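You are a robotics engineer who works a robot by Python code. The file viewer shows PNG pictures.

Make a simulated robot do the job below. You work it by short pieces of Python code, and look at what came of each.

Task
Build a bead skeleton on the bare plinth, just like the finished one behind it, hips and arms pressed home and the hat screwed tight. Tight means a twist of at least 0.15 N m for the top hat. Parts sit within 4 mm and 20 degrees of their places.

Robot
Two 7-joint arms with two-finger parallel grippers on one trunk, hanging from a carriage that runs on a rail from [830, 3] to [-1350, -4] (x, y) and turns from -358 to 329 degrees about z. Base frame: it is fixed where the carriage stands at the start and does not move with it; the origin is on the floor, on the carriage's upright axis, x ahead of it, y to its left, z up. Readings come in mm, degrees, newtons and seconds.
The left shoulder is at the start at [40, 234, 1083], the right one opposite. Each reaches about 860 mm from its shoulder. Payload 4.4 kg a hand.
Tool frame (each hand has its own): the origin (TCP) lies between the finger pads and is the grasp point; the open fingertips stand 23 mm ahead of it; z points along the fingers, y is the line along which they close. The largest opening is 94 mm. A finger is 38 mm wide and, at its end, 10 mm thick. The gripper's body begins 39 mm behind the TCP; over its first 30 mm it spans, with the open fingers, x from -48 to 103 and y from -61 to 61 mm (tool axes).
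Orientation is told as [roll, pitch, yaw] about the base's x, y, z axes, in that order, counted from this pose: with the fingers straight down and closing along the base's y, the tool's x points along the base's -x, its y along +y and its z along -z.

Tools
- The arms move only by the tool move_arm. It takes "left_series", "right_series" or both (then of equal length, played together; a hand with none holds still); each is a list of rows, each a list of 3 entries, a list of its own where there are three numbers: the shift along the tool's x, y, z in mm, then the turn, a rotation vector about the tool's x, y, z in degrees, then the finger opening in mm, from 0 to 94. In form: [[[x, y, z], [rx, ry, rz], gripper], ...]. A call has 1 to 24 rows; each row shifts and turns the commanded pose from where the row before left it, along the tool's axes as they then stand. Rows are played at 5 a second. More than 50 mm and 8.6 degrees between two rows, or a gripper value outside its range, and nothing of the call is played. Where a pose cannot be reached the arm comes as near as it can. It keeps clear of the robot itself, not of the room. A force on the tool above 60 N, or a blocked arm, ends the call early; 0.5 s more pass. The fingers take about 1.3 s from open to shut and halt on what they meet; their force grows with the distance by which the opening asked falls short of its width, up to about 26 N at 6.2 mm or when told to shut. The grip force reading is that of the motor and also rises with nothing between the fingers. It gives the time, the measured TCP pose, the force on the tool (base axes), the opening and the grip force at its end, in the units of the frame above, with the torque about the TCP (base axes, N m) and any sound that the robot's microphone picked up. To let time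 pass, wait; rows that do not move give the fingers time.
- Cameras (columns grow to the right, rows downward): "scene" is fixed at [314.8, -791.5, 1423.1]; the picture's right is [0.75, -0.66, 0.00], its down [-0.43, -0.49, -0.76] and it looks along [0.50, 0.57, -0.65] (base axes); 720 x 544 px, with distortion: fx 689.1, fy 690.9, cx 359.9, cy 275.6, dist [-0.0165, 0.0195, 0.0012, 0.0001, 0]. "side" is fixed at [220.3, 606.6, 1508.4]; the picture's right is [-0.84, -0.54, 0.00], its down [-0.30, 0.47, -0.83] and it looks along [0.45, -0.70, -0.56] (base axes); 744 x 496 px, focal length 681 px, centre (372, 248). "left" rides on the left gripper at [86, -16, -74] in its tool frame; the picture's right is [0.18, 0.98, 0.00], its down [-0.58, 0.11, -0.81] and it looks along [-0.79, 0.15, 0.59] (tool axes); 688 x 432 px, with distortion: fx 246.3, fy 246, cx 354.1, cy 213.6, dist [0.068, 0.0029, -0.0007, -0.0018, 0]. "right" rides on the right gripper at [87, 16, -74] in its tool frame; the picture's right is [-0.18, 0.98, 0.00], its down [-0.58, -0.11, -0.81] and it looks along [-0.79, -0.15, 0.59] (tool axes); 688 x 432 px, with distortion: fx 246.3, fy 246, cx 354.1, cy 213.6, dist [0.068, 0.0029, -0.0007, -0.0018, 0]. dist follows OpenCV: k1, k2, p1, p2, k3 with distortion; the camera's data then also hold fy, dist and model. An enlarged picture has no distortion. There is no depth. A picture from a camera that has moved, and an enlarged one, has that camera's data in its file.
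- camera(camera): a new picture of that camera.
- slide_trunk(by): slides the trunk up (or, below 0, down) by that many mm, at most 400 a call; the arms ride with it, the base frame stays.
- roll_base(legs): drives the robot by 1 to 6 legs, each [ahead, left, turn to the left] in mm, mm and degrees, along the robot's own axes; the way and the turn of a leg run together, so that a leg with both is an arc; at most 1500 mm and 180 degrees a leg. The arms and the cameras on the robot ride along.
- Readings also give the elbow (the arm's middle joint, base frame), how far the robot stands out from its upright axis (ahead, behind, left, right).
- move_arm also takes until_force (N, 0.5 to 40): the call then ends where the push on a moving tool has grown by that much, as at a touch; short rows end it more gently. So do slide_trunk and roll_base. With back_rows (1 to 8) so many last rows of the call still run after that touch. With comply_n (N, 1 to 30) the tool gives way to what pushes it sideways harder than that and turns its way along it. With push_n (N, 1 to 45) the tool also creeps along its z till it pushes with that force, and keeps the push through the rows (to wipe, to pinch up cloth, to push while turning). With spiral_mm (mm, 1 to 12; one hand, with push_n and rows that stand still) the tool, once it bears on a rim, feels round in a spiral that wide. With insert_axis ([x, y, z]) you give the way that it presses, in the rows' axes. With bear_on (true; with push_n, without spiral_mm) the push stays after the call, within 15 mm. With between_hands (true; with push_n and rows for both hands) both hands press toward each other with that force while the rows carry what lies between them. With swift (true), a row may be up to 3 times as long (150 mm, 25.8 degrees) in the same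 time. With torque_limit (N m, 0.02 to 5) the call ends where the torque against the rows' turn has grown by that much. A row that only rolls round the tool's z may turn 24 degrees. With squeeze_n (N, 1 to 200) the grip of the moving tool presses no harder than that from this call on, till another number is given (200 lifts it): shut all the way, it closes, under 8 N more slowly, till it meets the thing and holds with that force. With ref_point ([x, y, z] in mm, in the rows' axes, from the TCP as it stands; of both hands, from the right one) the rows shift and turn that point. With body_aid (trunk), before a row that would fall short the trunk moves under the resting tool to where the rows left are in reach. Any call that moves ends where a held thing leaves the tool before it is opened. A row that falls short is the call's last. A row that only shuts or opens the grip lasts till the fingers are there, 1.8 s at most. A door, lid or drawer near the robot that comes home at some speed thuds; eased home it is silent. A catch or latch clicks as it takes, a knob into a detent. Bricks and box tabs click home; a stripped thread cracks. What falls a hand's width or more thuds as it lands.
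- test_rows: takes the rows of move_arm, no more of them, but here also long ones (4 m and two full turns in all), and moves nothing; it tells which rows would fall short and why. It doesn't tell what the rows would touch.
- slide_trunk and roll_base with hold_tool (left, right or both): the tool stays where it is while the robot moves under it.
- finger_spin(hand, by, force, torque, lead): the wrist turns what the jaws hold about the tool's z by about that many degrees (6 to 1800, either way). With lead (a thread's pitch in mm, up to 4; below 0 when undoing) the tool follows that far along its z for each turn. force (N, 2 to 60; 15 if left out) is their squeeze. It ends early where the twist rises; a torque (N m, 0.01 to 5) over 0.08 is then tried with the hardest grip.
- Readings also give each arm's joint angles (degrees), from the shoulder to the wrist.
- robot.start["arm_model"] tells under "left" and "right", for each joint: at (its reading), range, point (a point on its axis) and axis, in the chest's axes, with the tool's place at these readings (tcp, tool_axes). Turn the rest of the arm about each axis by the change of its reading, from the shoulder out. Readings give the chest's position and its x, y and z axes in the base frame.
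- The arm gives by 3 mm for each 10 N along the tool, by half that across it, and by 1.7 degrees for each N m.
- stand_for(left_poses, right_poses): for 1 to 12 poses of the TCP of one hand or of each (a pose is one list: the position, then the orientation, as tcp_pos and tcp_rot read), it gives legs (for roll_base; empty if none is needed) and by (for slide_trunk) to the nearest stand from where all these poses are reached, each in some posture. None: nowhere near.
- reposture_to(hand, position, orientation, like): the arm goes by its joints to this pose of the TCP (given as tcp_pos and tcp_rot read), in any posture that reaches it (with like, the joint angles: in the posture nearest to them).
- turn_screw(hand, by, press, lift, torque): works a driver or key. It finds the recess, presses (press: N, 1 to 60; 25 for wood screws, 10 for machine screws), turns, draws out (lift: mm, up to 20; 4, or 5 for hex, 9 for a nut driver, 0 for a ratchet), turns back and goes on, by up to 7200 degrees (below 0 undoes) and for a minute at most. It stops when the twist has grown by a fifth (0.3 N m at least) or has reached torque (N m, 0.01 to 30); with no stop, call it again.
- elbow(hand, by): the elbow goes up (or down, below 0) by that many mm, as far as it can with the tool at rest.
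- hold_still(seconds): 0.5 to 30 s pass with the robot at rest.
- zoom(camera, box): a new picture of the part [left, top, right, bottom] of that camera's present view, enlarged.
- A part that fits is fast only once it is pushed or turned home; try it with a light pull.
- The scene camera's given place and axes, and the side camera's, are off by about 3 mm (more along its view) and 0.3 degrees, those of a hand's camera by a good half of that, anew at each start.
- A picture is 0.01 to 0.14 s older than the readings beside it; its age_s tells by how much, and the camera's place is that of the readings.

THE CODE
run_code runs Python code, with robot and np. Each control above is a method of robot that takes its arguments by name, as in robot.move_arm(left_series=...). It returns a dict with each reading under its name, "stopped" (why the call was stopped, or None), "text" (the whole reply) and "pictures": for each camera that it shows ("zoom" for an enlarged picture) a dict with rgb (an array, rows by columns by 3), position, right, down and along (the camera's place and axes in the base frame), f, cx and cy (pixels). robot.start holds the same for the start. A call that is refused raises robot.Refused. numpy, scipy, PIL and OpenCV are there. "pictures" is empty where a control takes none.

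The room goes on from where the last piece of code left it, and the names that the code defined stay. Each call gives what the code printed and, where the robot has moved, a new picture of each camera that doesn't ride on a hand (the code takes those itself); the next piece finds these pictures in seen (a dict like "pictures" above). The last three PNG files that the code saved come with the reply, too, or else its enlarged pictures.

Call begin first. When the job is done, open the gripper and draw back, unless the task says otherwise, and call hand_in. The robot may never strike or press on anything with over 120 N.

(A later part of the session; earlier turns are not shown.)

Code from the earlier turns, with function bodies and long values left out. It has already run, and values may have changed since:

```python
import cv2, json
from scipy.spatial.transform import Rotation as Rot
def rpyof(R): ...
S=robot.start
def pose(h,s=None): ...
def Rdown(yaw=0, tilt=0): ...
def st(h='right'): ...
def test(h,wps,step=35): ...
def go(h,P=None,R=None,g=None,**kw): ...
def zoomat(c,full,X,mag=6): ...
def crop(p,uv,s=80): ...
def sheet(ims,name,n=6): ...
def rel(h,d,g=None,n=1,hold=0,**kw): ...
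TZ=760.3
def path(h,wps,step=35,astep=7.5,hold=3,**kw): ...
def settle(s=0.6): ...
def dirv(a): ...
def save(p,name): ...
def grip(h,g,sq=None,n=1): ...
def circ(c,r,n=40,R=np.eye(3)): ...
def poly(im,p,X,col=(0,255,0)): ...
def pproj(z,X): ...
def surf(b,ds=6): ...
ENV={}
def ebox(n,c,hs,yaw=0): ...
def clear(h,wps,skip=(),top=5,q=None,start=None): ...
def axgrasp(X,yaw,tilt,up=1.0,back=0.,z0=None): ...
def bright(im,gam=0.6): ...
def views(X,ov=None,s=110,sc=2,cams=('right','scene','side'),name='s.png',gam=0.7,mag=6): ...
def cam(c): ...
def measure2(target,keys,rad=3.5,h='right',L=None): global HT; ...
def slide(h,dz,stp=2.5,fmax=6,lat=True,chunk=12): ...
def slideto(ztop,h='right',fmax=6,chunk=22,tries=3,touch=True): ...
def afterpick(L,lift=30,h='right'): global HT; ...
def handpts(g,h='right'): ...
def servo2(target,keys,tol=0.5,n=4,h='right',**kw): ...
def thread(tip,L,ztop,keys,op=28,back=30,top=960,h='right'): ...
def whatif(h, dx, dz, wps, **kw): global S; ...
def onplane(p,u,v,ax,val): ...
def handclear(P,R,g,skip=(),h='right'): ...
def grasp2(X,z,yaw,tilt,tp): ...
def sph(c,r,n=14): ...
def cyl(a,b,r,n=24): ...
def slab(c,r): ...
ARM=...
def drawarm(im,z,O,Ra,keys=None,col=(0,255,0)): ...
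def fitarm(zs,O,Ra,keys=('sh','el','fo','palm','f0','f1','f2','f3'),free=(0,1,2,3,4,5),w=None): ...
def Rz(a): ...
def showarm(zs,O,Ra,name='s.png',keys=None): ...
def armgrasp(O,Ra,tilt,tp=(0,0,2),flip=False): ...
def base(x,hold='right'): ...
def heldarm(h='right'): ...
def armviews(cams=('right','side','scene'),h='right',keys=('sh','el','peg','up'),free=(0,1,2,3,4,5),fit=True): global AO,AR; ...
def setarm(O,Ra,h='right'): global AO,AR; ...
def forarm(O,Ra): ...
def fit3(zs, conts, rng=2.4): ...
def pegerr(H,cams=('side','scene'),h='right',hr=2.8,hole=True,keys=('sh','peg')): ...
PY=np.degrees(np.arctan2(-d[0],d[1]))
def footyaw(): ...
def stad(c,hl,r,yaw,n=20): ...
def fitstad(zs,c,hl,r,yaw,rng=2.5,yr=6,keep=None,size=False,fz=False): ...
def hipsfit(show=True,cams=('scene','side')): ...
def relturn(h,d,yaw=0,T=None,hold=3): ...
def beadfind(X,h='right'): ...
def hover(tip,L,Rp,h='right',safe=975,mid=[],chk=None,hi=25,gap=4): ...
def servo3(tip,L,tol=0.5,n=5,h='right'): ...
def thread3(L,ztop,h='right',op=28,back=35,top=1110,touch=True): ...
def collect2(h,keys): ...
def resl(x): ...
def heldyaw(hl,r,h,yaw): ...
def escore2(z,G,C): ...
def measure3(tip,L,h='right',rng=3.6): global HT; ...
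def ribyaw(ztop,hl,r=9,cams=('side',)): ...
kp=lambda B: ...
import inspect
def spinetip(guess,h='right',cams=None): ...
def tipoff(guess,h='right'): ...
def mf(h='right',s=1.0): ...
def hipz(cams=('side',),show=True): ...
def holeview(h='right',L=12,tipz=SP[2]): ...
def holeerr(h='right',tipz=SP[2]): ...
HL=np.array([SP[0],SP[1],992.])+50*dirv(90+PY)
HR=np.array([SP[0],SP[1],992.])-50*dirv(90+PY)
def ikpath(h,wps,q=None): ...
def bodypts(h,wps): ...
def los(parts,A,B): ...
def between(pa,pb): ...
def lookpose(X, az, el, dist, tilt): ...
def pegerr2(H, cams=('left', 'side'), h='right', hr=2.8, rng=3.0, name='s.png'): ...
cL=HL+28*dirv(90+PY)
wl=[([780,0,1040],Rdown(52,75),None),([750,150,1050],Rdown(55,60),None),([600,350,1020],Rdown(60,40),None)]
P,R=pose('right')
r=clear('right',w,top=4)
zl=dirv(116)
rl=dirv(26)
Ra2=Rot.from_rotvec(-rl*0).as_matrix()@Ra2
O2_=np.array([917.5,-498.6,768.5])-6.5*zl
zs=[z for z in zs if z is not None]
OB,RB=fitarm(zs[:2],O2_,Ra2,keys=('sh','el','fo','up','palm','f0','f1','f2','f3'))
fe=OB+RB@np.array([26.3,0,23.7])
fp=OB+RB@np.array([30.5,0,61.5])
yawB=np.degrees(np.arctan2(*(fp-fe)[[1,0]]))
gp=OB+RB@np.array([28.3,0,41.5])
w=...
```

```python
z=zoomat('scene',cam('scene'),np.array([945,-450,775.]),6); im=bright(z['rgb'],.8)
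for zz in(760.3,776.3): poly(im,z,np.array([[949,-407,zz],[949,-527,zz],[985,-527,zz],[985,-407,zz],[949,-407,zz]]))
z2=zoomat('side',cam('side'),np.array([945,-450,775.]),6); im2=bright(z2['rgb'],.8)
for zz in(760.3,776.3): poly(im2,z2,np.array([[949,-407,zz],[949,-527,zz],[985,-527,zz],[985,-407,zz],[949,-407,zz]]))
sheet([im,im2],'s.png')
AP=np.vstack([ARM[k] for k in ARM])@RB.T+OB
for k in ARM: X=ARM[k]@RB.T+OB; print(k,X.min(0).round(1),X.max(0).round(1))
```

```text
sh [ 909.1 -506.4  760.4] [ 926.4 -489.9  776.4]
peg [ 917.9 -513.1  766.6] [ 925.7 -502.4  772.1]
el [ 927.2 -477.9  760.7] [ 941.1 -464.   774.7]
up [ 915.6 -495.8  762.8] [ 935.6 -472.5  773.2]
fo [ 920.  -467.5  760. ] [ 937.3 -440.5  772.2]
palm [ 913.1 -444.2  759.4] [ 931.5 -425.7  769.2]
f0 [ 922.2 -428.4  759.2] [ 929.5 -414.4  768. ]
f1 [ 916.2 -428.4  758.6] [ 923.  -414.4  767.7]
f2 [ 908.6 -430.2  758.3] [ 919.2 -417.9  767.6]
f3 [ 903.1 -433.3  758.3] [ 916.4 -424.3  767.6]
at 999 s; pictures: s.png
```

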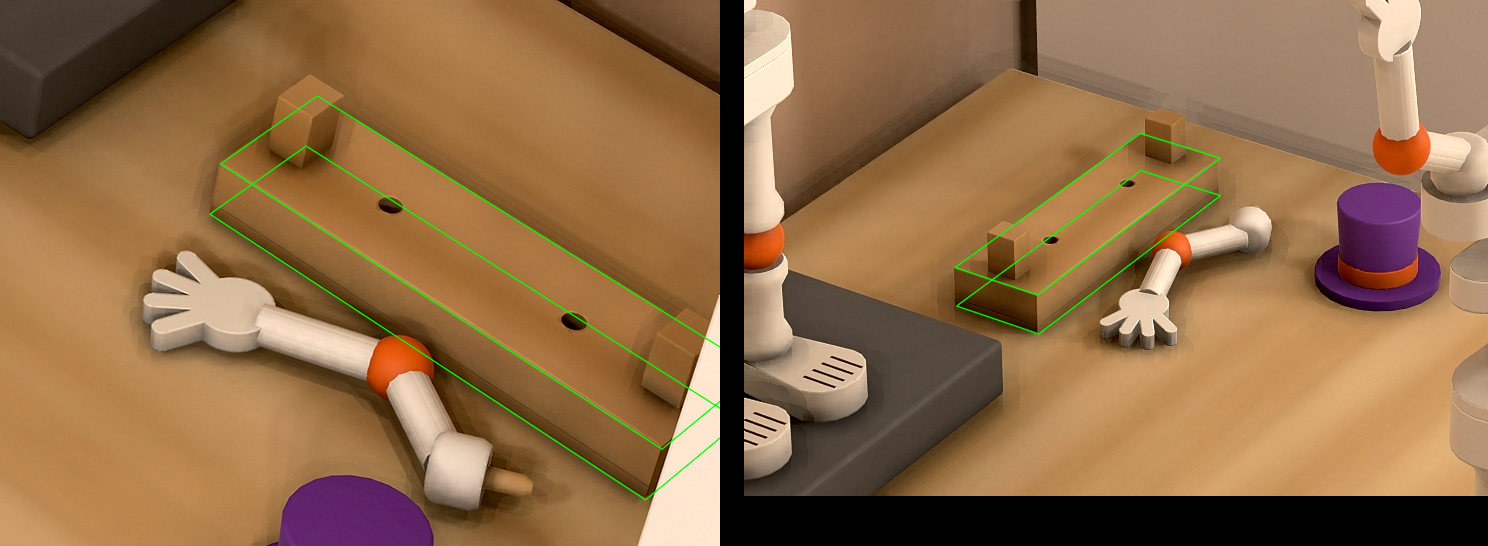

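```python
Rp_=Rdown(93,0); Pp_=np.array([917.3,-425,TZ+1.2+23])
from scipy.spatial import cKDTree
fpts=handpts(34)['finger']@Rp_.T+Pp_; print('finger-arm',cKDTree(AP).query(fpts)[0].min())
w=[([860,-420,1100],Rp_,34),([880,-425,900],Rp_,34),(Pp_+[0,0,50],Rp_,34),(Pp_,Rp_,34)]
whatif('right',60,0,w,skip=('table',),top=7)
for sh,dy in (([-48,40,0],0),([-60,30,0],-8),([-110,-10,0],-10),([-160,-10,0],67)):
    Pg,Rg=axgrasp(gp+sh,yawB+dy,45,0.3,0)
    w2=[([Pg[0],Pg[1],1100],Rp_,22),([Pg[0],Pg[1],900],Rg,22),(Pg,Rg,22)]
    print(sh,dy); whatif('right',60,0,w2,skip=('table',),top=7)
AO_=axgrasp(gp,yawB,45,0.3,0)[1].T@(OB-axgrasp(gp,yawB,45,0.3,0)[0]); AR_=axgrasp(gp,yawB,45,0.3,0)[1].T@RB
RaR=Rz(-90+PY); Rf=RaR@AR_.T; Pf=HR-Rf@AO_; print('final',Pf,rpyof(Rf))
for dx,dz in((0,0),(-80,0),(-150,0),(-80,100),(0,150)):
    print(dx,dz); whatif('right',dx,dz,[([780,-400,1150],Rdown(0,0),22),(Pf+[0,-30,100],Rf,22),(Pf,Rf,10)],top=4)
```

```text
finger-arm 3.041017165926497
ikerr 0.3 q [ 62.  43. -89.  55.  83. -64. -79.] el [ 630. -463. 1094.] [('finger/rack', 4), ('finger/rackb2', 13), ('wrist/marms', 27), ('body/rackb2', 31), ('wrist/marms2', 32), ('fore/marms', 38), ('finger/hat', 38)]
[-48, 40, 0] 0
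ikerr 0.3 q [  65.   42. -106.   78.   36.  -81.  -48.] el [ 635. -460. 1098.] [('body/mplinth', 28), ('body/table', 31), ('finger/hat', 36), ('finger/mplinth', 41), ('finger/rack', 42), ('wrist/mlegs', 43), ('body/mlegs', 48)]
[-60, 30, 0] -8
ikerr 0.3 q [  65.   42. -106.   77.   40.  -84.  -44.] el [ 634. -460. 1098.] [('finger/hat', 29), ('body/table', 31), ('body/mplinth', 32), ('wrist/mlegs', 39), ('finger/mplinth', 52), ('fore/stack6', 52), ('body/mlegs', 54)]
[-110, -10, 0] -10
ikerr 0.3 q [  63.   50. -105.   85.   37.  -85.  -41.] el [ 597. -502. 1105.] [('finger/hat', 7), ('body/table', 31), ('fore/stack6', 53), ('body/hat', 57), ('wrist/hips2', 57), ('cam/shelf', 60), ('wrist/stack6', 60)]
[-160, -10, 0] 67
ikerr 0.0 q [  51.   73. -102.  103.  -10.  -33.  -74.] el [ 469. -584. 1141.] [('body/table', 31), ('cam/shelf', 51), ('finger/hat', 53), ('body/plinth', 54), ('wrist/stack6', 69), ('body/stack6', 74), ('finger/plinth', 77)]
final [ 643.01 -348.35 1034.04] [  9.87 -49.96 -10.33]
0 0
ikerr 36.7 q [ 72.  91. -97. 144.  18. -56.  87.] el [ 332. -609. 1220.] [('finger/stack6', 17), ('finger/stack5', 38), ('finger/stack3', 52), ('finger/spine2', 60)]
-80 0
ikerr 0.1 q [ 67.  81. -85. 135.  26. -55.  81.] el [ 312. -599. 1199.] [('finger/stack6', 17), ('finger/stack5', 38), ('finger/stack3', 52), ('finger/spine2', 60)]
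-150 0
ikerr 0.2 q [ 66.  72. -79. 122.  32. -54.  74.] el [ 289. -582. 1179.] [('finger/stack6', 17), ('finger/stack5', 38), ('finger/stack3', 52), ('finger/spine2', 60)]
-80 100
ikerr 0.1 q [ 52.  75. -85. 127.   8. -50.  91.] el [ 327. -588. 1257.] [('finger/stack6', 17), ('finger/stack5', 38), ('finger/stack3', 52), ('finger/spine2', 60)]
0 150
ikerr 0.1 q [ 46.  79. -96. 132. -13. -52. 106.] el [ 381. -595. 1307.] [('finger/stack6', 17), ('finger/stack5', 38), ('finger/stack3', 52), ('finger/spine2', 60)]
at 999 s; pictures: none, as the robot has not moved
```

```python
path('right',[([860,-420,1130],Rp_,34)],step=25); base(322)
w=[([880,-425,900],Rp_,34),(Pp_+[0,0,28],Rp_,34)]
r=clear('right',w,skip=('table',),top=5); assert min(r.values())>10
path('right',w,step=20); st('right')
def armfit1(O,Ra,mag=2,free=(0,1,5),keys=('sh','el','fo','up','palm','f0','f1','f2','f3'),h='right'):
    z=zoomat(h,cam(h),O+Ra@np.array([22,0,45.]),mag); O2,R2=fitarm([z],O,Ra,keys=keys,free=free); im=bright(z['rgb'],.8); drawarm(im,z,O2,R2); save(im,'s.png')
    print('shift',O2+R2@np.array([28.3,0,41.5])-O-Ra@np.array([28.3,0,41.5]),Rot.from_matrix(R2@Ra.T).as_rotvec(degrees=True)); return O2,R2
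OBs,RBs=armfit1(OB,RB)
```

```text
pos err [-0.9 -3.   1. ]
chest [322.1, 1.2, 1233.7] None
ikerr 0.3 q [ 64.  45. -89.  59.  83. -66. -77.] el [ 623. -474. 1109.] [('finger/rack', 14), ('finger/rackb2', 17), ('wrist/marms2', 32), ('wrist/marms', 34), ('finger/hat', 41)]
pos err [-0.4  0.1  2.1]
right t 1007.3 P [917.7, -425.1, 810.4] rot [-0.1, -0.2, 92.9] F [-0.5, -0.1, 0.4] T [0.0, -0.02, 0.0] gap 33.6 gf 0.0 q [63.8, 45.0, -87.7, 59.1, 82.1, -66.4, -77.3] el [621.9, -474.7, 1106.8] stop None
shift [ 0.27 -1.13 -0.  ] [-0.   -0.   -0.43]
at 1007 s; pictures: scene, side, s.png
```

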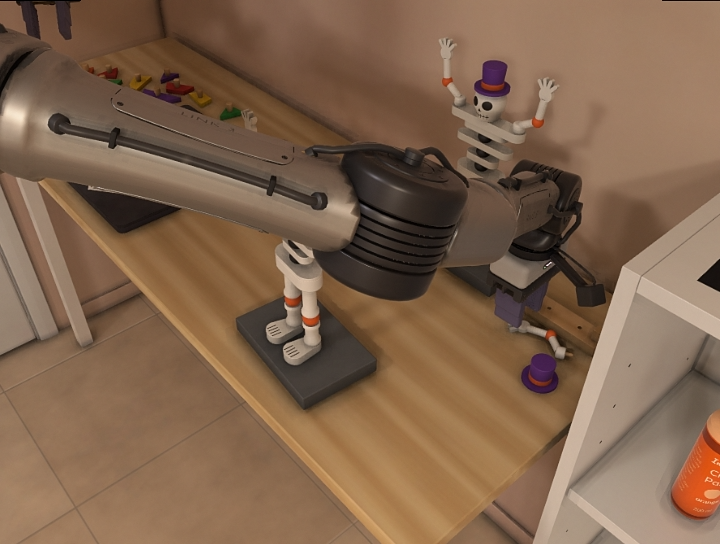

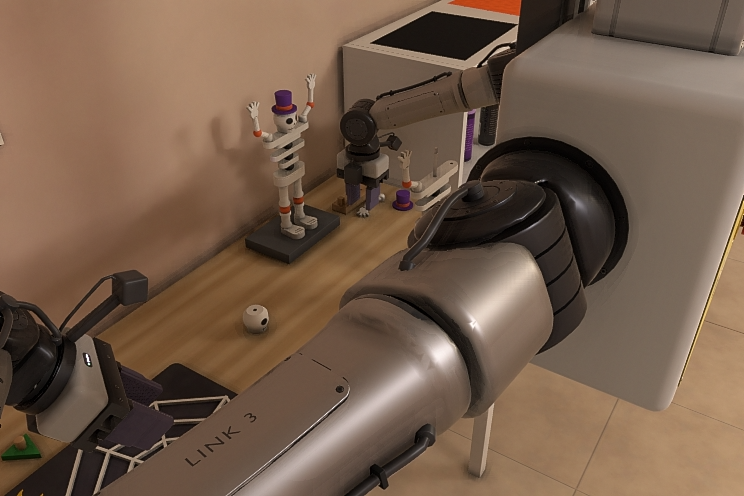

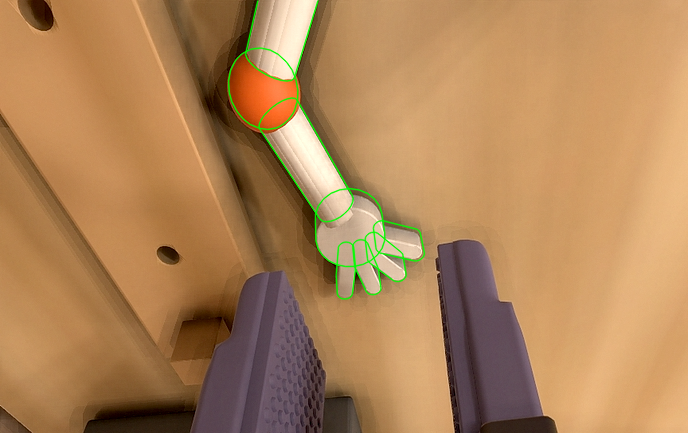

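```python
Pq=Pp_+[0.3,-1.0,0]
o=go('right',Pq,Rp_,step=3,until_force=3); settle(); st('right')
assert pose('right')[0][2]<Pq[2]+2
grip('right',0,12,3); mf(s=0.5)
OBs,RBs=armfit1(OBs,RBs,mag=1.5)
rel('right',[-2,0,7],n=3,hold=2); mf(s=0.5); save(cam('right'),'c.png')
```

```text
pos err [ 0.8  1.4 -1.9]
right t 1010.0 P [916.6, -427.5, 786.5] rot [-0.1, -0.2, 92.9] F [0.1, 0.3, 0.4] T [0.0, -0.01, -0.02] gap 33.6 gf 0.0 q [61.5, 42.8, -87.2, 54.5, 82.2, -64.3, -79.6] el [623.5, -463.9, 1094.4] stop None
Traceback (most recent call last):
  File "code177", line 3, in <module>
    assert pose('right')[0][2]<Pq[2]+2
           ^^^^^^^^^^^^^^^^^^^^^^^^^^^
AssertionError
at 1010 s; pictures: scene, side
```

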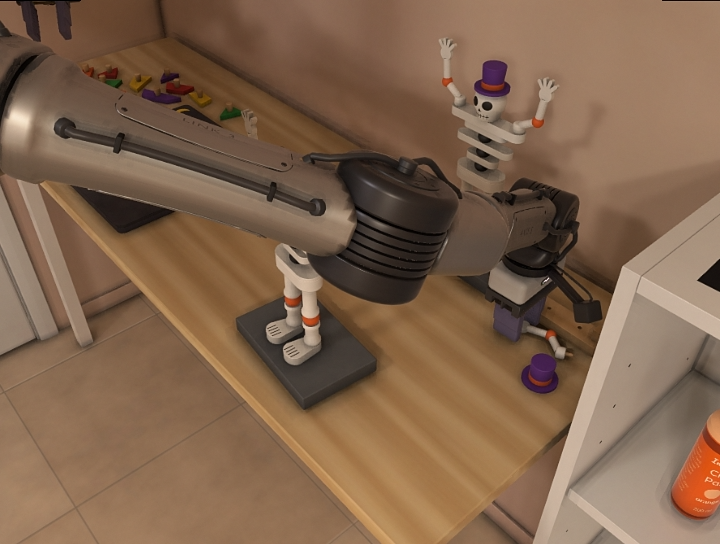

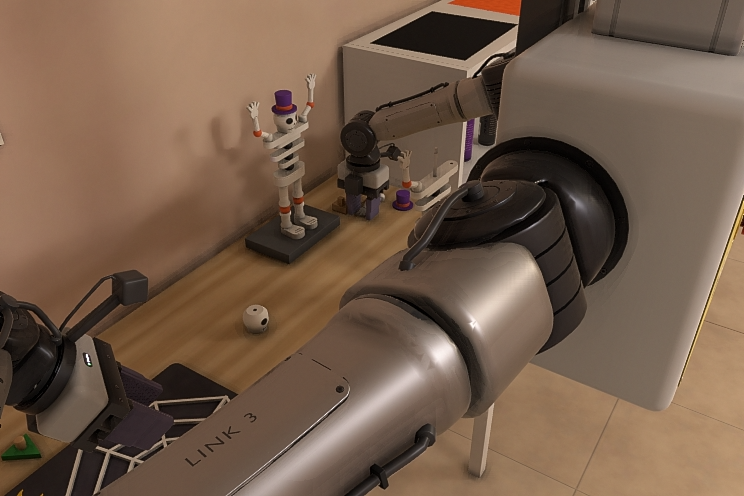

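```python
o=rel('right',[0.3,0.8,-2],n=2,until_force=3); mf(s=0.5)
grip('right',0,12,3); mf(s=0.5)
OBs,RBs=armfit1(OBs,RBs,mag=1.5)
rel('right',[-2,0,7],n=3,hold=2); mf(s=0.5); save(cam('right'),'c.png')
```

```text
right P [915.7, -424.9, 783.1] meanF [-0.28, -0.52, -0.18] T [0.01, -0.01, 0.0] gap 33.6 gf 0.1
right P [915.8, -424.8, 783.2] meanF [-0.38, 0.4, 0.0] T [-0.01, -0.04, 0.03] gap 25.4 gf 12.5
shift [-5.42  4.12 -0.  ] [ 0.  -0.   3.1]
right P [914.5, -425.3, 789.4] meanF [0.15, 0.12, -0.39] T [0.01, 0.0, 0.0] gap 25.4 gf 12.0
at 1015 s; pictures: scene, side, s.png, c.png
```

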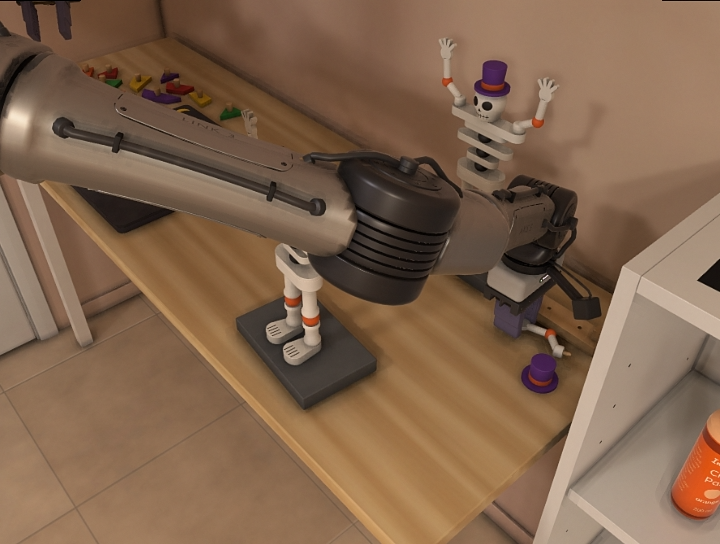

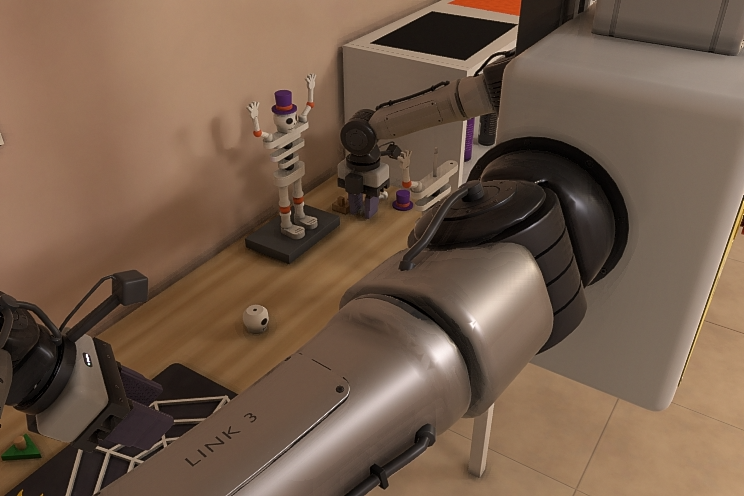

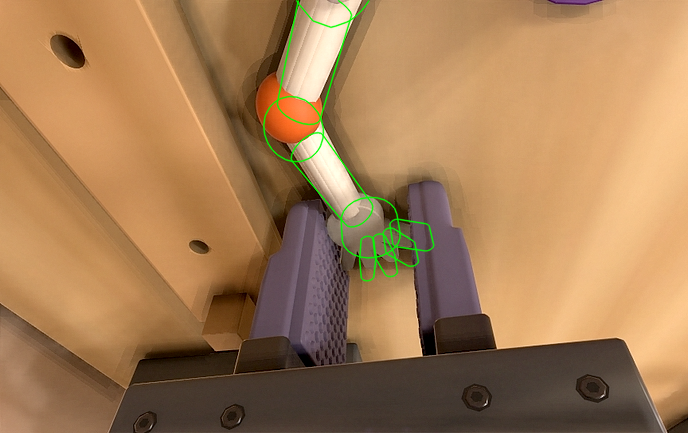

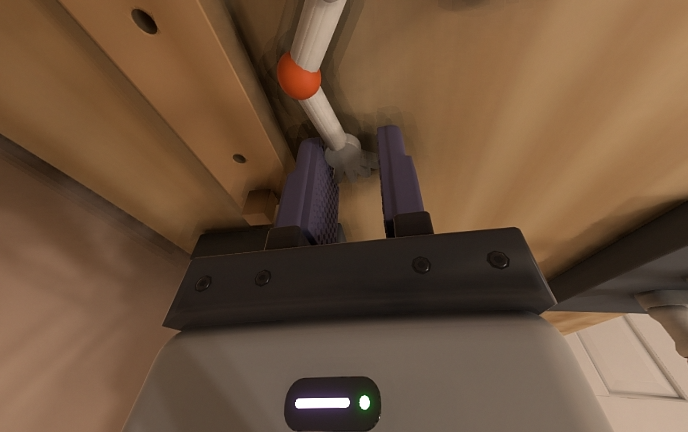

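```python
P,R=pose('right')
w=[(P+[-18,45,0],R,None),(P+[-50,45,0],R,None)]
r=clear('right',w,skip=('table',),top=5); assert min(r.values())>5
path('right',w,step=8); o=rel('right',[0,0,-6],n=5,until_force=2); mf(s=0.5)
d=pose('right')[0]-np.array([917.3,-425,0]); d[2]=0
grip('right',40,None,2); P,R=pose('right'); go('right',P+[0,0,60],None,step=10)
Og=OB+d
zs=[zoomat(c,cam(c),Og+RB@np.array([18,0,35.]),6 if c!='right' else 2) for c in('right','side','scene')]; zs=[z for z in zs if z is not None]
OB2,RB2=fitarm(zs[:2],Og,RB,keys=('sh','el','fo','up','palm','f0','f1','f2','f3'),free=(0,1,5)); print(OB2-Og,Rot.from_matrix(RB2@RB.T).as_rotvec(degrees=True)); showarm(zs,OB2,RB2)
```

```text
ikerr 0.0 q [ 61.  49. -90.  75.  76. -64. -64.] el [ 598. -495. 1101.] [('finger/mplinth', 12), ('finger/rack', 17), ('finger/rackb2', 26), ('wrist/mlegs', 32), ('body/mlegs', 33)]
right P [863.9, -380.8, 784.7] meanF [0.03, 0.15, 0.48] T [0.0, -0.01, 0.0] gap 25.4 gf 12.3
[-4.66  0.75  0.  ] [ 0.    0.   -3.56]
at 1022 s; pictures: scene, side, s.png
```

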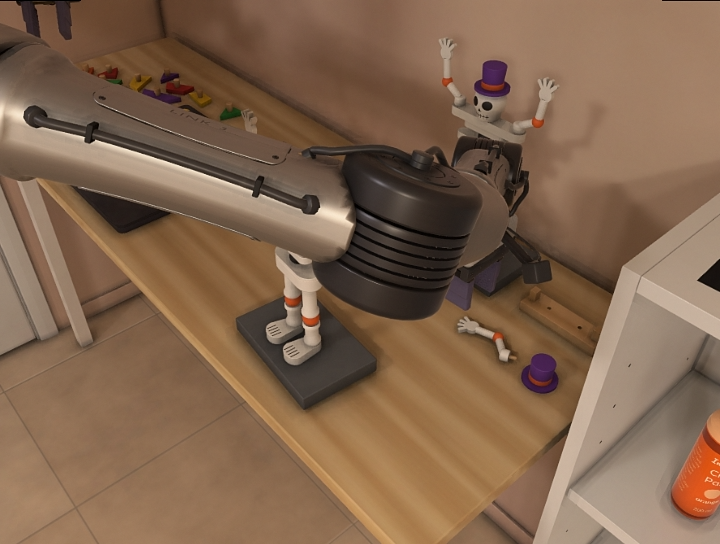

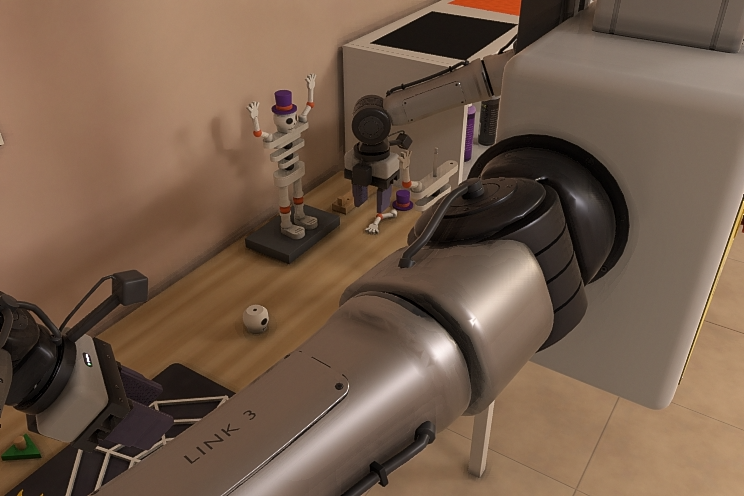

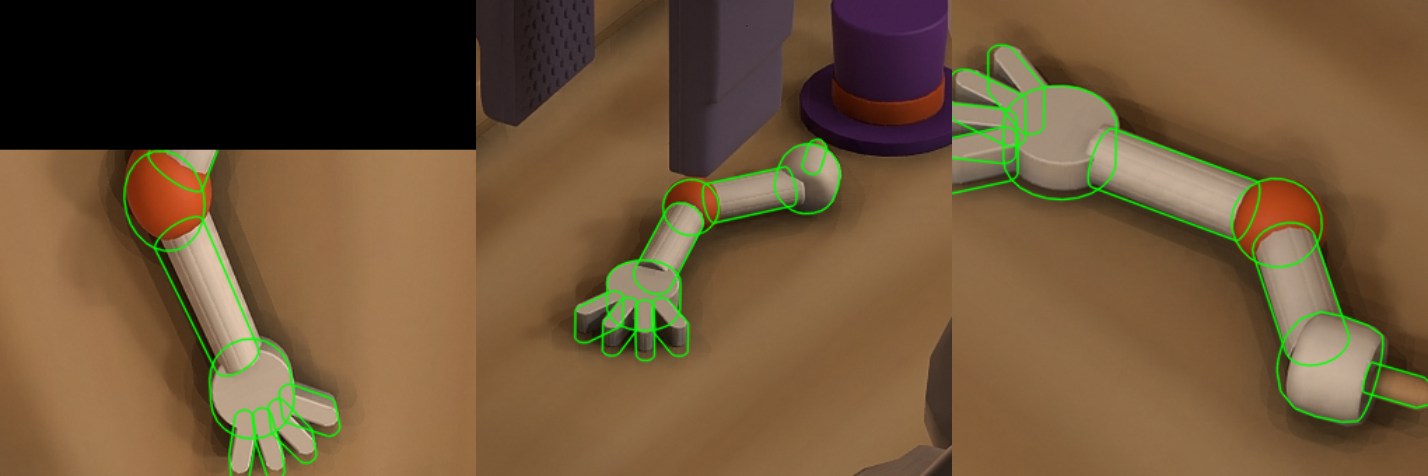

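```python
OB2,RB2=fitarm(zs[1:],OB2,RB2,keys=('sh','el','fo','up','palm','f0','f1','f2','f3'),free=(0,1,5))
def foregrasp(O,Ra,tilt=45,c=41.5,up=0.0):
    fe=O+Ra@np.array([26.3,0,23.7]); fp=O+Ra@np.array([30.5,0,61.5]); yw=np.degrees(np.arctan2(*(fp-fe)[[1,0]])); g=fe+(fp-fe)*(c-23.7)/37.8
    return axgrasp(g,yw,tilt,up,0)
Pg,Rg=foregrasp(OB2,RB2); print(Pg,rpyof(Rg))
AP=np.vstack([ARM[k] for k in ARM if k!='fo'])@RB2.T+OB2
for c in(39,41.5,44):
    Pc,Rc=foregrasp(OB2,RB2,c=c); fpts=np.vstack([surf(([-19,19],sorted([k*4.5,k*14]),[2,23]),1) for k in(1,-1)])@Rc.T+Pc
    print(c,{k:round(cKDTree(fpts).query(ARM[k]@RB2.T+OB2)[0].min(),1) for k in('el','palm','f0','f3')})
w=[(Pg+[0,0,70],Rg,24),(Pg+[0,0,22],Rg,24)]
r=clear('right',w+[(Pg,Rg,24)],skip=('table',),top=6); assert min(r.values())>15
path('right',w,step=15); st('right')
OB3,RB3=armfit1(OB2,RB2,mag=2,keys=('sh','el','fo','up','palm'))
```

```text
[ 873.19 -407.51  790.  ] [  0.    45.   104.12]
39 {'el': np.float64(0.3), 'palm': np.float64(4.4), 'f0': np.float64(15.5), 'f3': np.float64(14.5)}
41.5 {'el': np.float64(1.8), 'palm': np.float64(2.9), 'f0': np.float64(13.3), 'f3': np.float64(12.4)}
44 {'el': np.float64(3.2), 'palm': np.float64(1.1), 'f0': np.float64(11.3), 'f3': np.float64(10.5)}
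ikerr 0.0 q [  66.   41. -107.   77.   39.  -83.  -45.] el [ 637. -454. 1100.] [('body/mplinth', 30), ('body/table', 31), ('finger/hat', 40), ('wrist/mlegs', 42), ('finger/mplinth', 43), ('body/mlegs', 47)]
right t 1025.2 P [872.4, -406.9, 813.7] rot [-0.1, 45.3, 103.8] F [0.5, -0.5, -0.2] T [0.01, 0.04, 0.03] gap 24.0 gf 0.1 q [68.0, 42.8, -106.8, 81.3, 39.1, -85.7, -45.7] el [634.0, -462.7, 1111.5] stop None
shift [-0.32 -0.44 -0.  ] [0.   0.   0.27]
at 1025 s; pictures: scene, side, s.png
```

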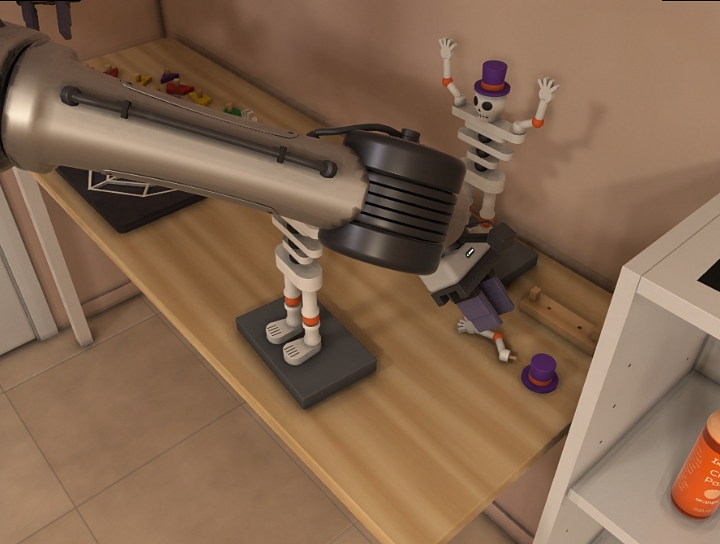

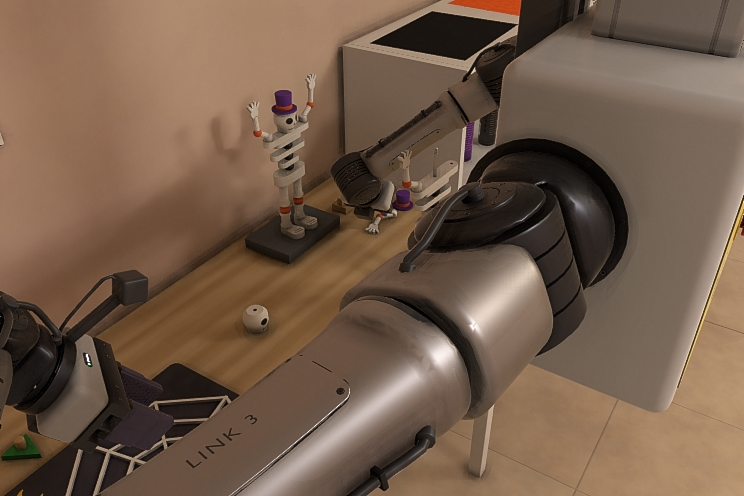

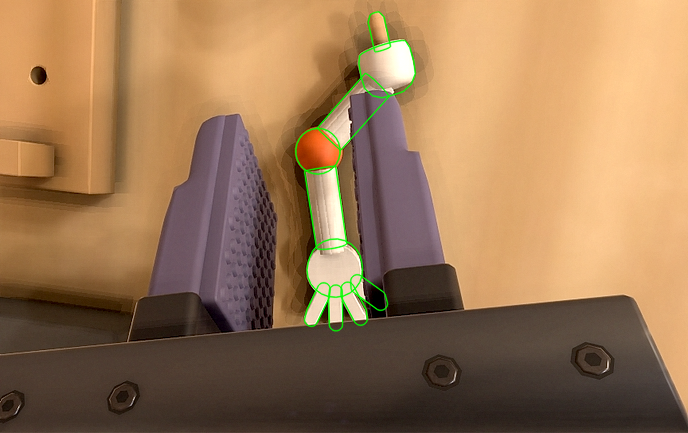

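```python
Pg,Rg=foregrasp(OB3,RB3,c=42,up=-0.3)
go('right',Pg+[0,0,6],Rg,step=5)
OB4,RB4=armfit1(OB3,RB3,mag=2,keys=('sh','el','fo','up','palm'))
Pg,Rg=foregrasp(OB4,RB4,c=42,up=-0.5)
o=go('right',Pg,Rg,step=1.5,until_force=3); mf(s=0.5); print(Pg)
OB4,RB4=armfit1(OB4,RB4,mag=2,keys=('sh','el','fo','up','palm'))
P,R=pose('right'); cl=RB4.T@(P+R@np.array([-19,0,23.])-OB4); print('corner local',cl)
assert 40<cl[2]<44.5
grip('right',0,200,3); mf(s=0.5)
setarm(OB4,RB4)
rel('right',[0,0,25],n=5,hold=2); mf(s=0.5)
O,Ra=heldarm(); O5,R5=armfit1(O,Ra,mag=2,keys=('sh','el','fo','up','palm','peg'))
```

```text
shift [-0.95  0.17 -0.  ] [ 0.   -0.   -0.06]
right P [873.0, -406.4, 790.2] meanF [-0.68, -0.34, 0.22] T [0.0, -0.03, 0.01] gap 24.0 gf 0.0
[ 871.78 -407.29  789.5 ]
shift [ 0.91  1.07 -0.  ] [ 0.  0. -0.]
corner local [28.26  5.54 42.41]
right P [873.0, -406.5, 790.2] meanF [-0.27, 0.14, -0.12] T [-0.03, 0.01, 0.03] gap 8.6 gf 26.0
right P [871.9, -408.0, 813.5] meanF [-0.14, -0.11, -0.37] T [0.02, 0.01, 0.01] gap 8.6 gf 26.0
shift [-0.5  -0.54 -0.  ] [-0.    0.    1.75]
at 1032 s; pictures: scene, side, s.png
```

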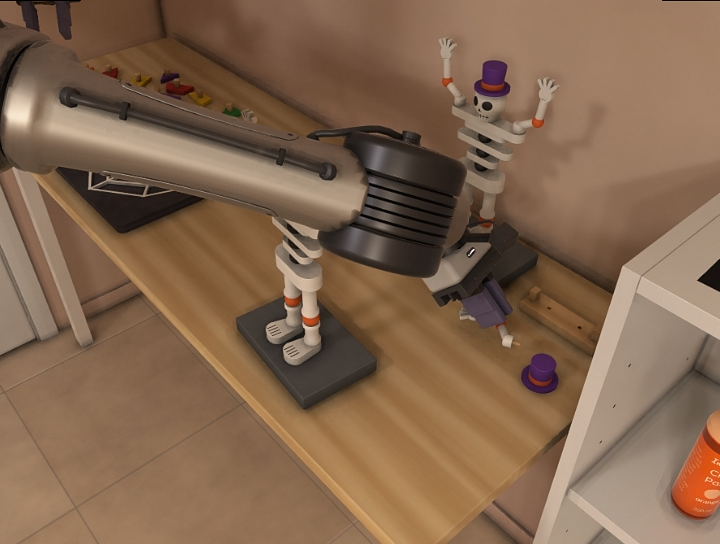

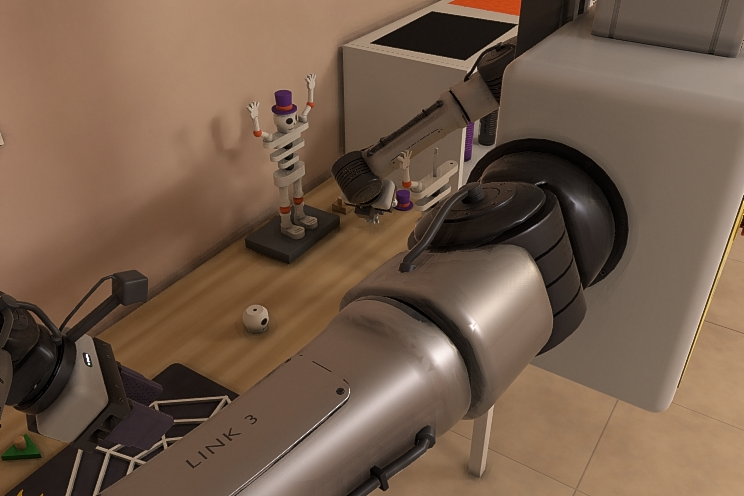

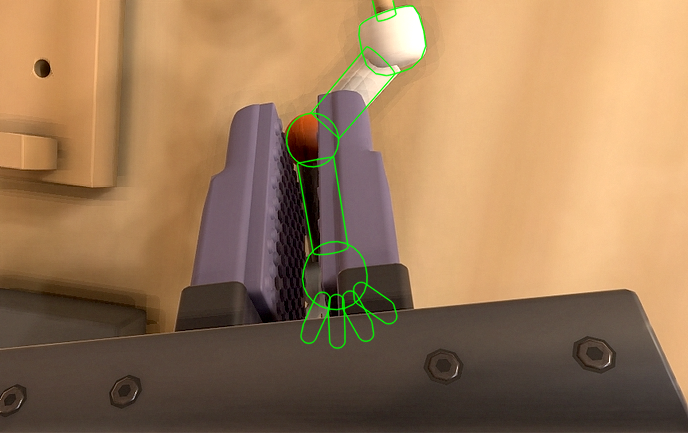

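```python
setarm(O5,R5)
P,R=pose('right')
w=[(P+[-5,-10,90],R,None),([840,-450,1020],Rdown(100,25),None),([790,-450,1140],Rdown(40,0),None)]
r=clear('right',w,skip=('table',),top=5); assert min(r.values())>20
path('right',w,step=22); st('right')
Pf,Rf=forarm(HR,RaR); print(Pf,rpyof(Rf))
wF=[([720,-440,1140],Rdown(-5,-10),None),(Pf+[-5,-40,90],Rf,None),(Pf+[0,0,40],Rf,None),(Pf,Rf,None)]
for dx,dz in((-140,0),(-180,0),(-220,0)):
    print(dx,dz); whatif('right',dx,dz,wF,top=4)
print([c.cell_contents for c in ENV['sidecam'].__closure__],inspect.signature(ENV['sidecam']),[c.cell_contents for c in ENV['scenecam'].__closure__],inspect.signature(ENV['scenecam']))
```

```text
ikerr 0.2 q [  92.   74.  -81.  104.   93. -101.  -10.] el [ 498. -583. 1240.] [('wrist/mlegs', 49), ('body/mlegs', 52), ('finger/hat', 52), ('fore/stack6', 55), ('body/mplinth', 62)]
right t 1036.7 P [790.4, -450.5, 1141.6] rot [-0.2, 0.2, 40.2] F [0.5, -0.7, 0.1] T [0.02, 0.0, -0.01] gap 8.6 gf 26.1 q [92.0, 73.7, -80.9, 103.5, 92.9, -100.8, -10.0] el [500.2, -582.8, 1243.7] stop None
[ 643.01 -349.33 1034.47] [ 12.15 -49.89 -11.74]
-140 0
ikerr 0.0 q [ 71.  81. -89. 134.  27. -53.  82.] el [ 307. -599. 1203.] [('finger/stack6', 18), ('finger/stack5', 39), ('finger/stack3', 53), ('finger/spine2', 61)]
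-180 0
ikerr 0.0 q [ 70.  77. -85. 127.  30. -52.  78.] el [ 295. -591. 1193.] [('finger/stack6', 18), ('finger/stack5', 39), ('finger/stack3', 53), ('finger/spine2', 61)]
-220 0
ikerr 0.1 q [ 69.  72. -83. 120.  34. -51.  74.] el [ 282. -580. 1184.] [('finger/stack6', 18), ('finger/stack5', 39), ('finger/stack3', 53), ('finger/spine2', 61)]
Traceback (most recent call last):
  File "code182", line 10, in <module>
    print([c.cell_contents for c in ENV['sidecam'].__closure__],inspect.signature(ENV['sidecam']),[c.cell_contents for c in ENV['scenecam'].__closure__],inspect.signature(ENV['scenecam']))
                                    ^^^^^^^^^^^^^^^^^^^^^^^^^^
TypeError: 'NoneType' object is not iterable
at 1037 s; pictures: scene, side
```

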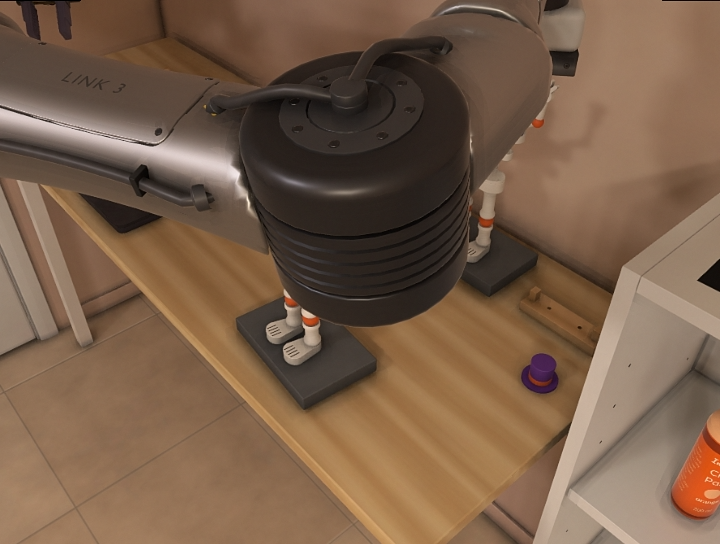

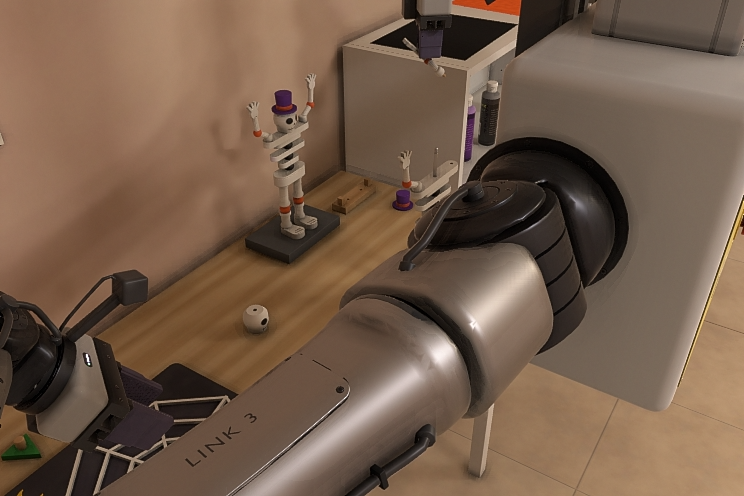

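```python
r=clear('right',wF[:1],top=3); assert min(r.values())>25
path('right',wF[:1],step=22); base(165); st('right'); st('left')
w=[(Pf+[-5,-40,90],Rf,None),(Pf+[0,-10,45],Rf,None)]
r=clear('right',w,top=4); t=test('right',w+[(Pf,Rf,None)]); print(t); assert min(r.values())>25 and 'every row' in t
path('right',w,step=18); st('right')
O,Ra,zs=armviews(cams=('right','side','scene'),keys=('sh','el','peg','up','palm','f0','f1','f2','f3'),fit=False); save(cam('right'),'c.png')
```

```text
ikerr 0.0 q [ 92.  87. -80. 123.  90. -92.  41.] el [ 418. -606. 1238.] [('finger/shelf', 135), ('body/shelf', 153), ('finger/stack6', 155)]
pos err [-1.6 -2.9 -0.6]
chest [166.8, -0.4, 1231.1] None
right t 1043.3 P [720.2, -440.5, 1139.1] rot [0.2, -9.9, -5.5] F [0.8, -0.4, 0.7] T [-0.02, 0.0, 0.0] gap 8.6 gf 26.3 q [92.5, 64.7, -82.5, 92.1, 86.3, -91.2, 32.4] el [395.6, -558.4, 1242.7] stop None
left t 1043.3 P [504.8, 345.8, 1022.0] rot [0.4, 39.6, 60.3] F [-0.6, 0.4, 0.0] T [0.01, 0.0, -0.02] gap 35.6 gf 0.1 q [69.1, 82.8, -82.0, 118.9, -58.2, 78.2, -91.0] el [283.2, 599.5, 1207.4] stop None
ikerr 0.0 q [ 78.  82. -86. 132.  38. -54.  74.] el [ 290. -601. 1215.] [('finger/stack6', 62), ('finger/spine2', 72), ('finger/stack5', 81), ('body/spine2', 96)]
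every row is in reach
right t 1046.0 P [643.3, -359.4, 1079.9] rot [12.2, -50.1, -11.6] F [-0.7, 0.3, -0.3] T [0.01, -0.02, -0.03] gap 8.6 gf 25.7 q [75.2, 81.8, -83.8, 132.4, 38.4, -54.2, 73.4] el [289.3, -599.9, 1216.4] stop None
at 1046 s; pictures: scene, side, s.png, c.png
```

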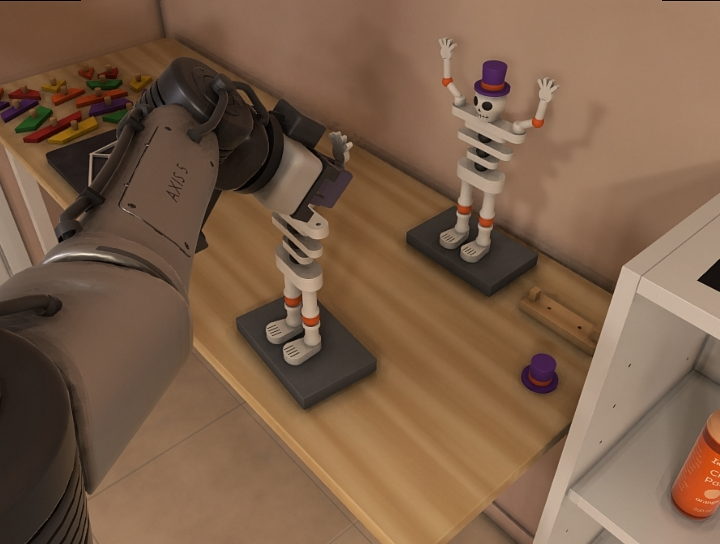

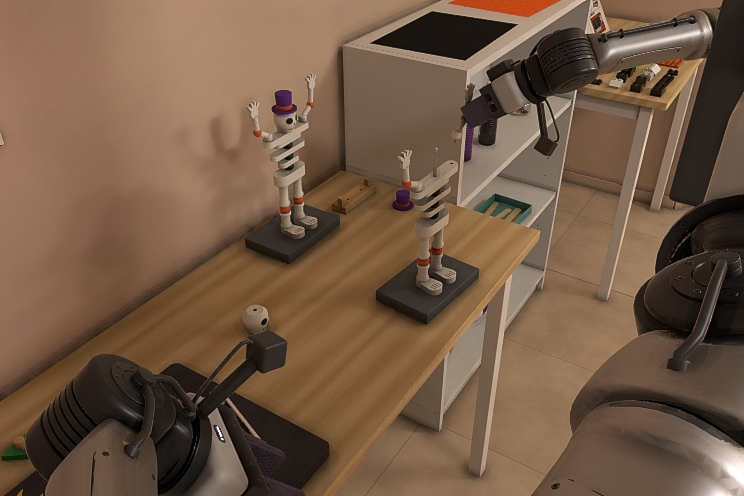

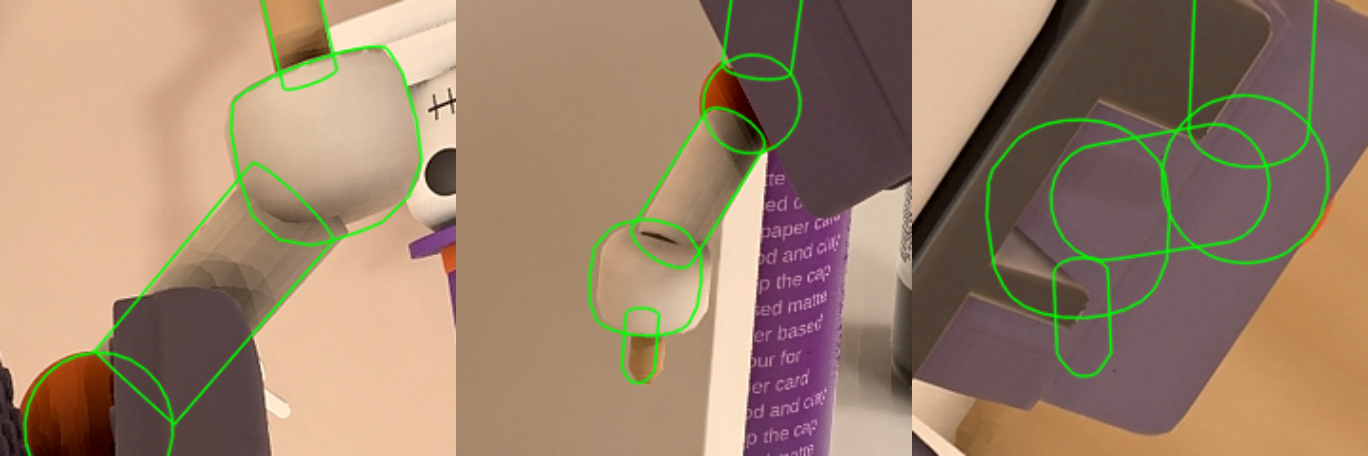

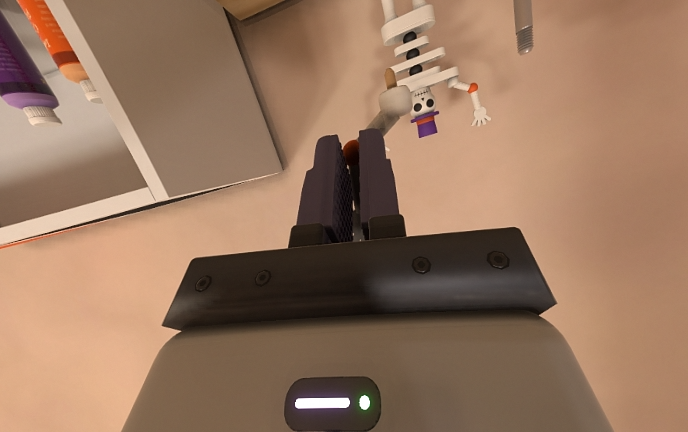

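```python
O,Ra=heldarm()
zr=zoomat('right',cam('right'),O+Ra@np.array([8,0,5.]),3); zsd=zoomat('side',cam('side'),O+Ra@np.array([15,0,30.]),6)
O6,R6=fitarm([zr,zsd],O,Ra,keys=('sh','peg','up','el','f1','f2','f3')); print(O6-O,Rot.from_matrix(R6@RaR.T).as_rotvec(degrees=True))
ims=[]
for z in (zr,zsd):
    im=bright(z['rgb'],.8); drawarm(im,z,O6,R6); ims.append(cv2.resize(crop({'rgb':im},pproj(z,O6+R6@np.array([15,0,25. if z is zsd else 8])),200),None,fx=1.6,fy=1.6))
sheet(ims,'t.png')
zs=[zoomat(c,cam(c),HR,6) for c in('side','scene')]
H0=HR+[0,0,2]; d=fit3(zs,[[(circ(H0,2.7,61)[:-1],None,1)] for z in zs],3.6); HR2=H0+d; print('hole',HR2,HR2-HR)
ims=[]
for z in zs:
    im=bright(z['rgb'],.8); poly(im,z,circ(HR2,2.7)); ims.append(cv2.resize(crop({'rgb':im},pproj(z,HR2),100),None,fx=2,fy=2))
sheet(ims,'s.png')
```

```text
[-1.18 -0.25  0.16] [ 0.81 -1.22  5.39]
hole [ 669.51 -320.68  994.8 ] [-0.5  0.6  2.8]
at 1046 s; pictures: t.png, s.png
```

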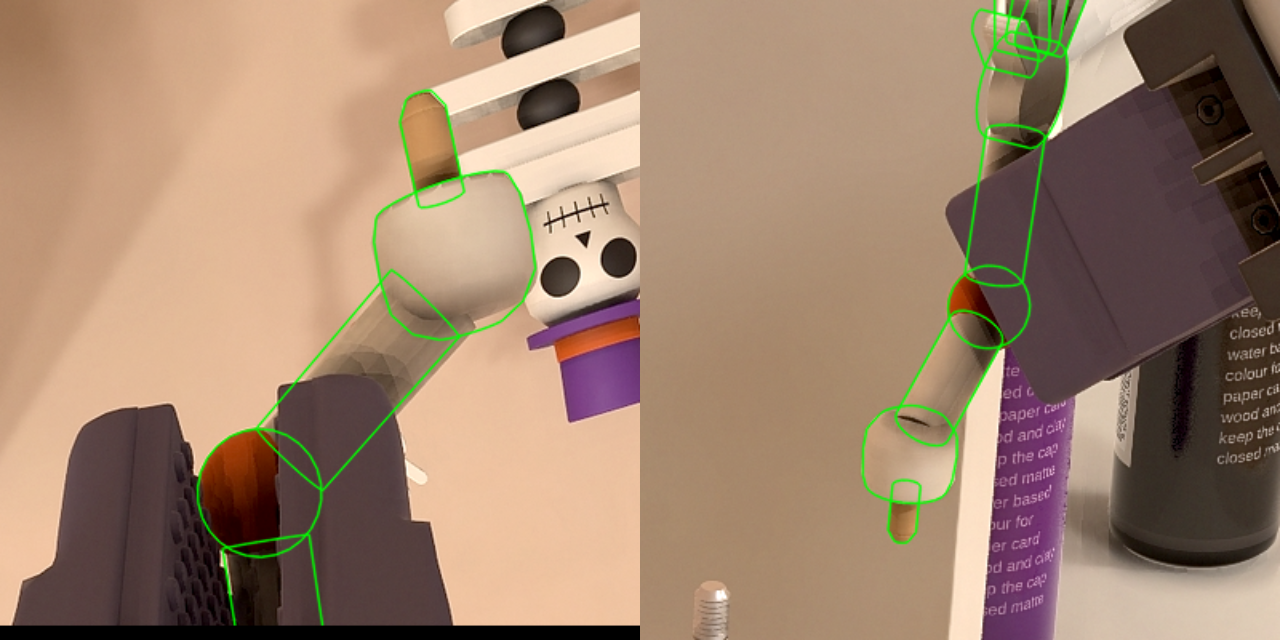

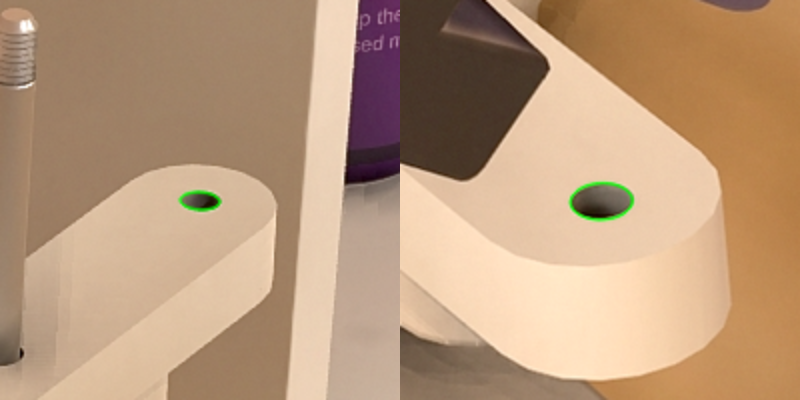

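```python
setarm(O6,R6); Rtar=Rz(2.0)@RaR
Pt,Rt=forarm(HR2+[0,0,14.5],Rtar)
r=clear('right',[(Pt+[0,0,10],Rt,None),(Pt-[0,0,18],Rt,None)],top=4)
go('right',Pt+[0,0,10],Rt,step=6); go('right',Pt,Rt,step=3); st('right')
e=pegerr2(HR2,cams=('right','side'),hr=2.7)
```

```text
ikerr 0.0 q [ 71.  78. -87. 132.  29. -58.  82.] el [ 311. -594. 1196.] [('finger/stack6', 17), ('finger/stack5', 37), ('finger/stack3', 52), ('finger/spine2', 59)]
pos err [-0.67 -1.38  2.16]
right t 1049.0 P [643.6, -345.0, 1050.3] rot [10.4, -49.0, -13.7] F [-0.1, -0.8, -0.5] T [0.0, -0.01, 0.01] gap 8.6 gf 26.4 q [71.9, 77.7, -85.0, 132.6, 31.7, -59.6, 80.3] el [311.3, -595.1, 1200.0] stop None
right peg [0.05 0.05] hole [ 0.4 -0.5] 0.57 0.35
side peg [-0.65  0.3 ] hole [ 0.25 -0.05] 0.62 0.56
ERR hole-tip [-1.43 -1.6  -2.59] res [0.02]
at 1049 s; pictures: scene, side, s.png
```

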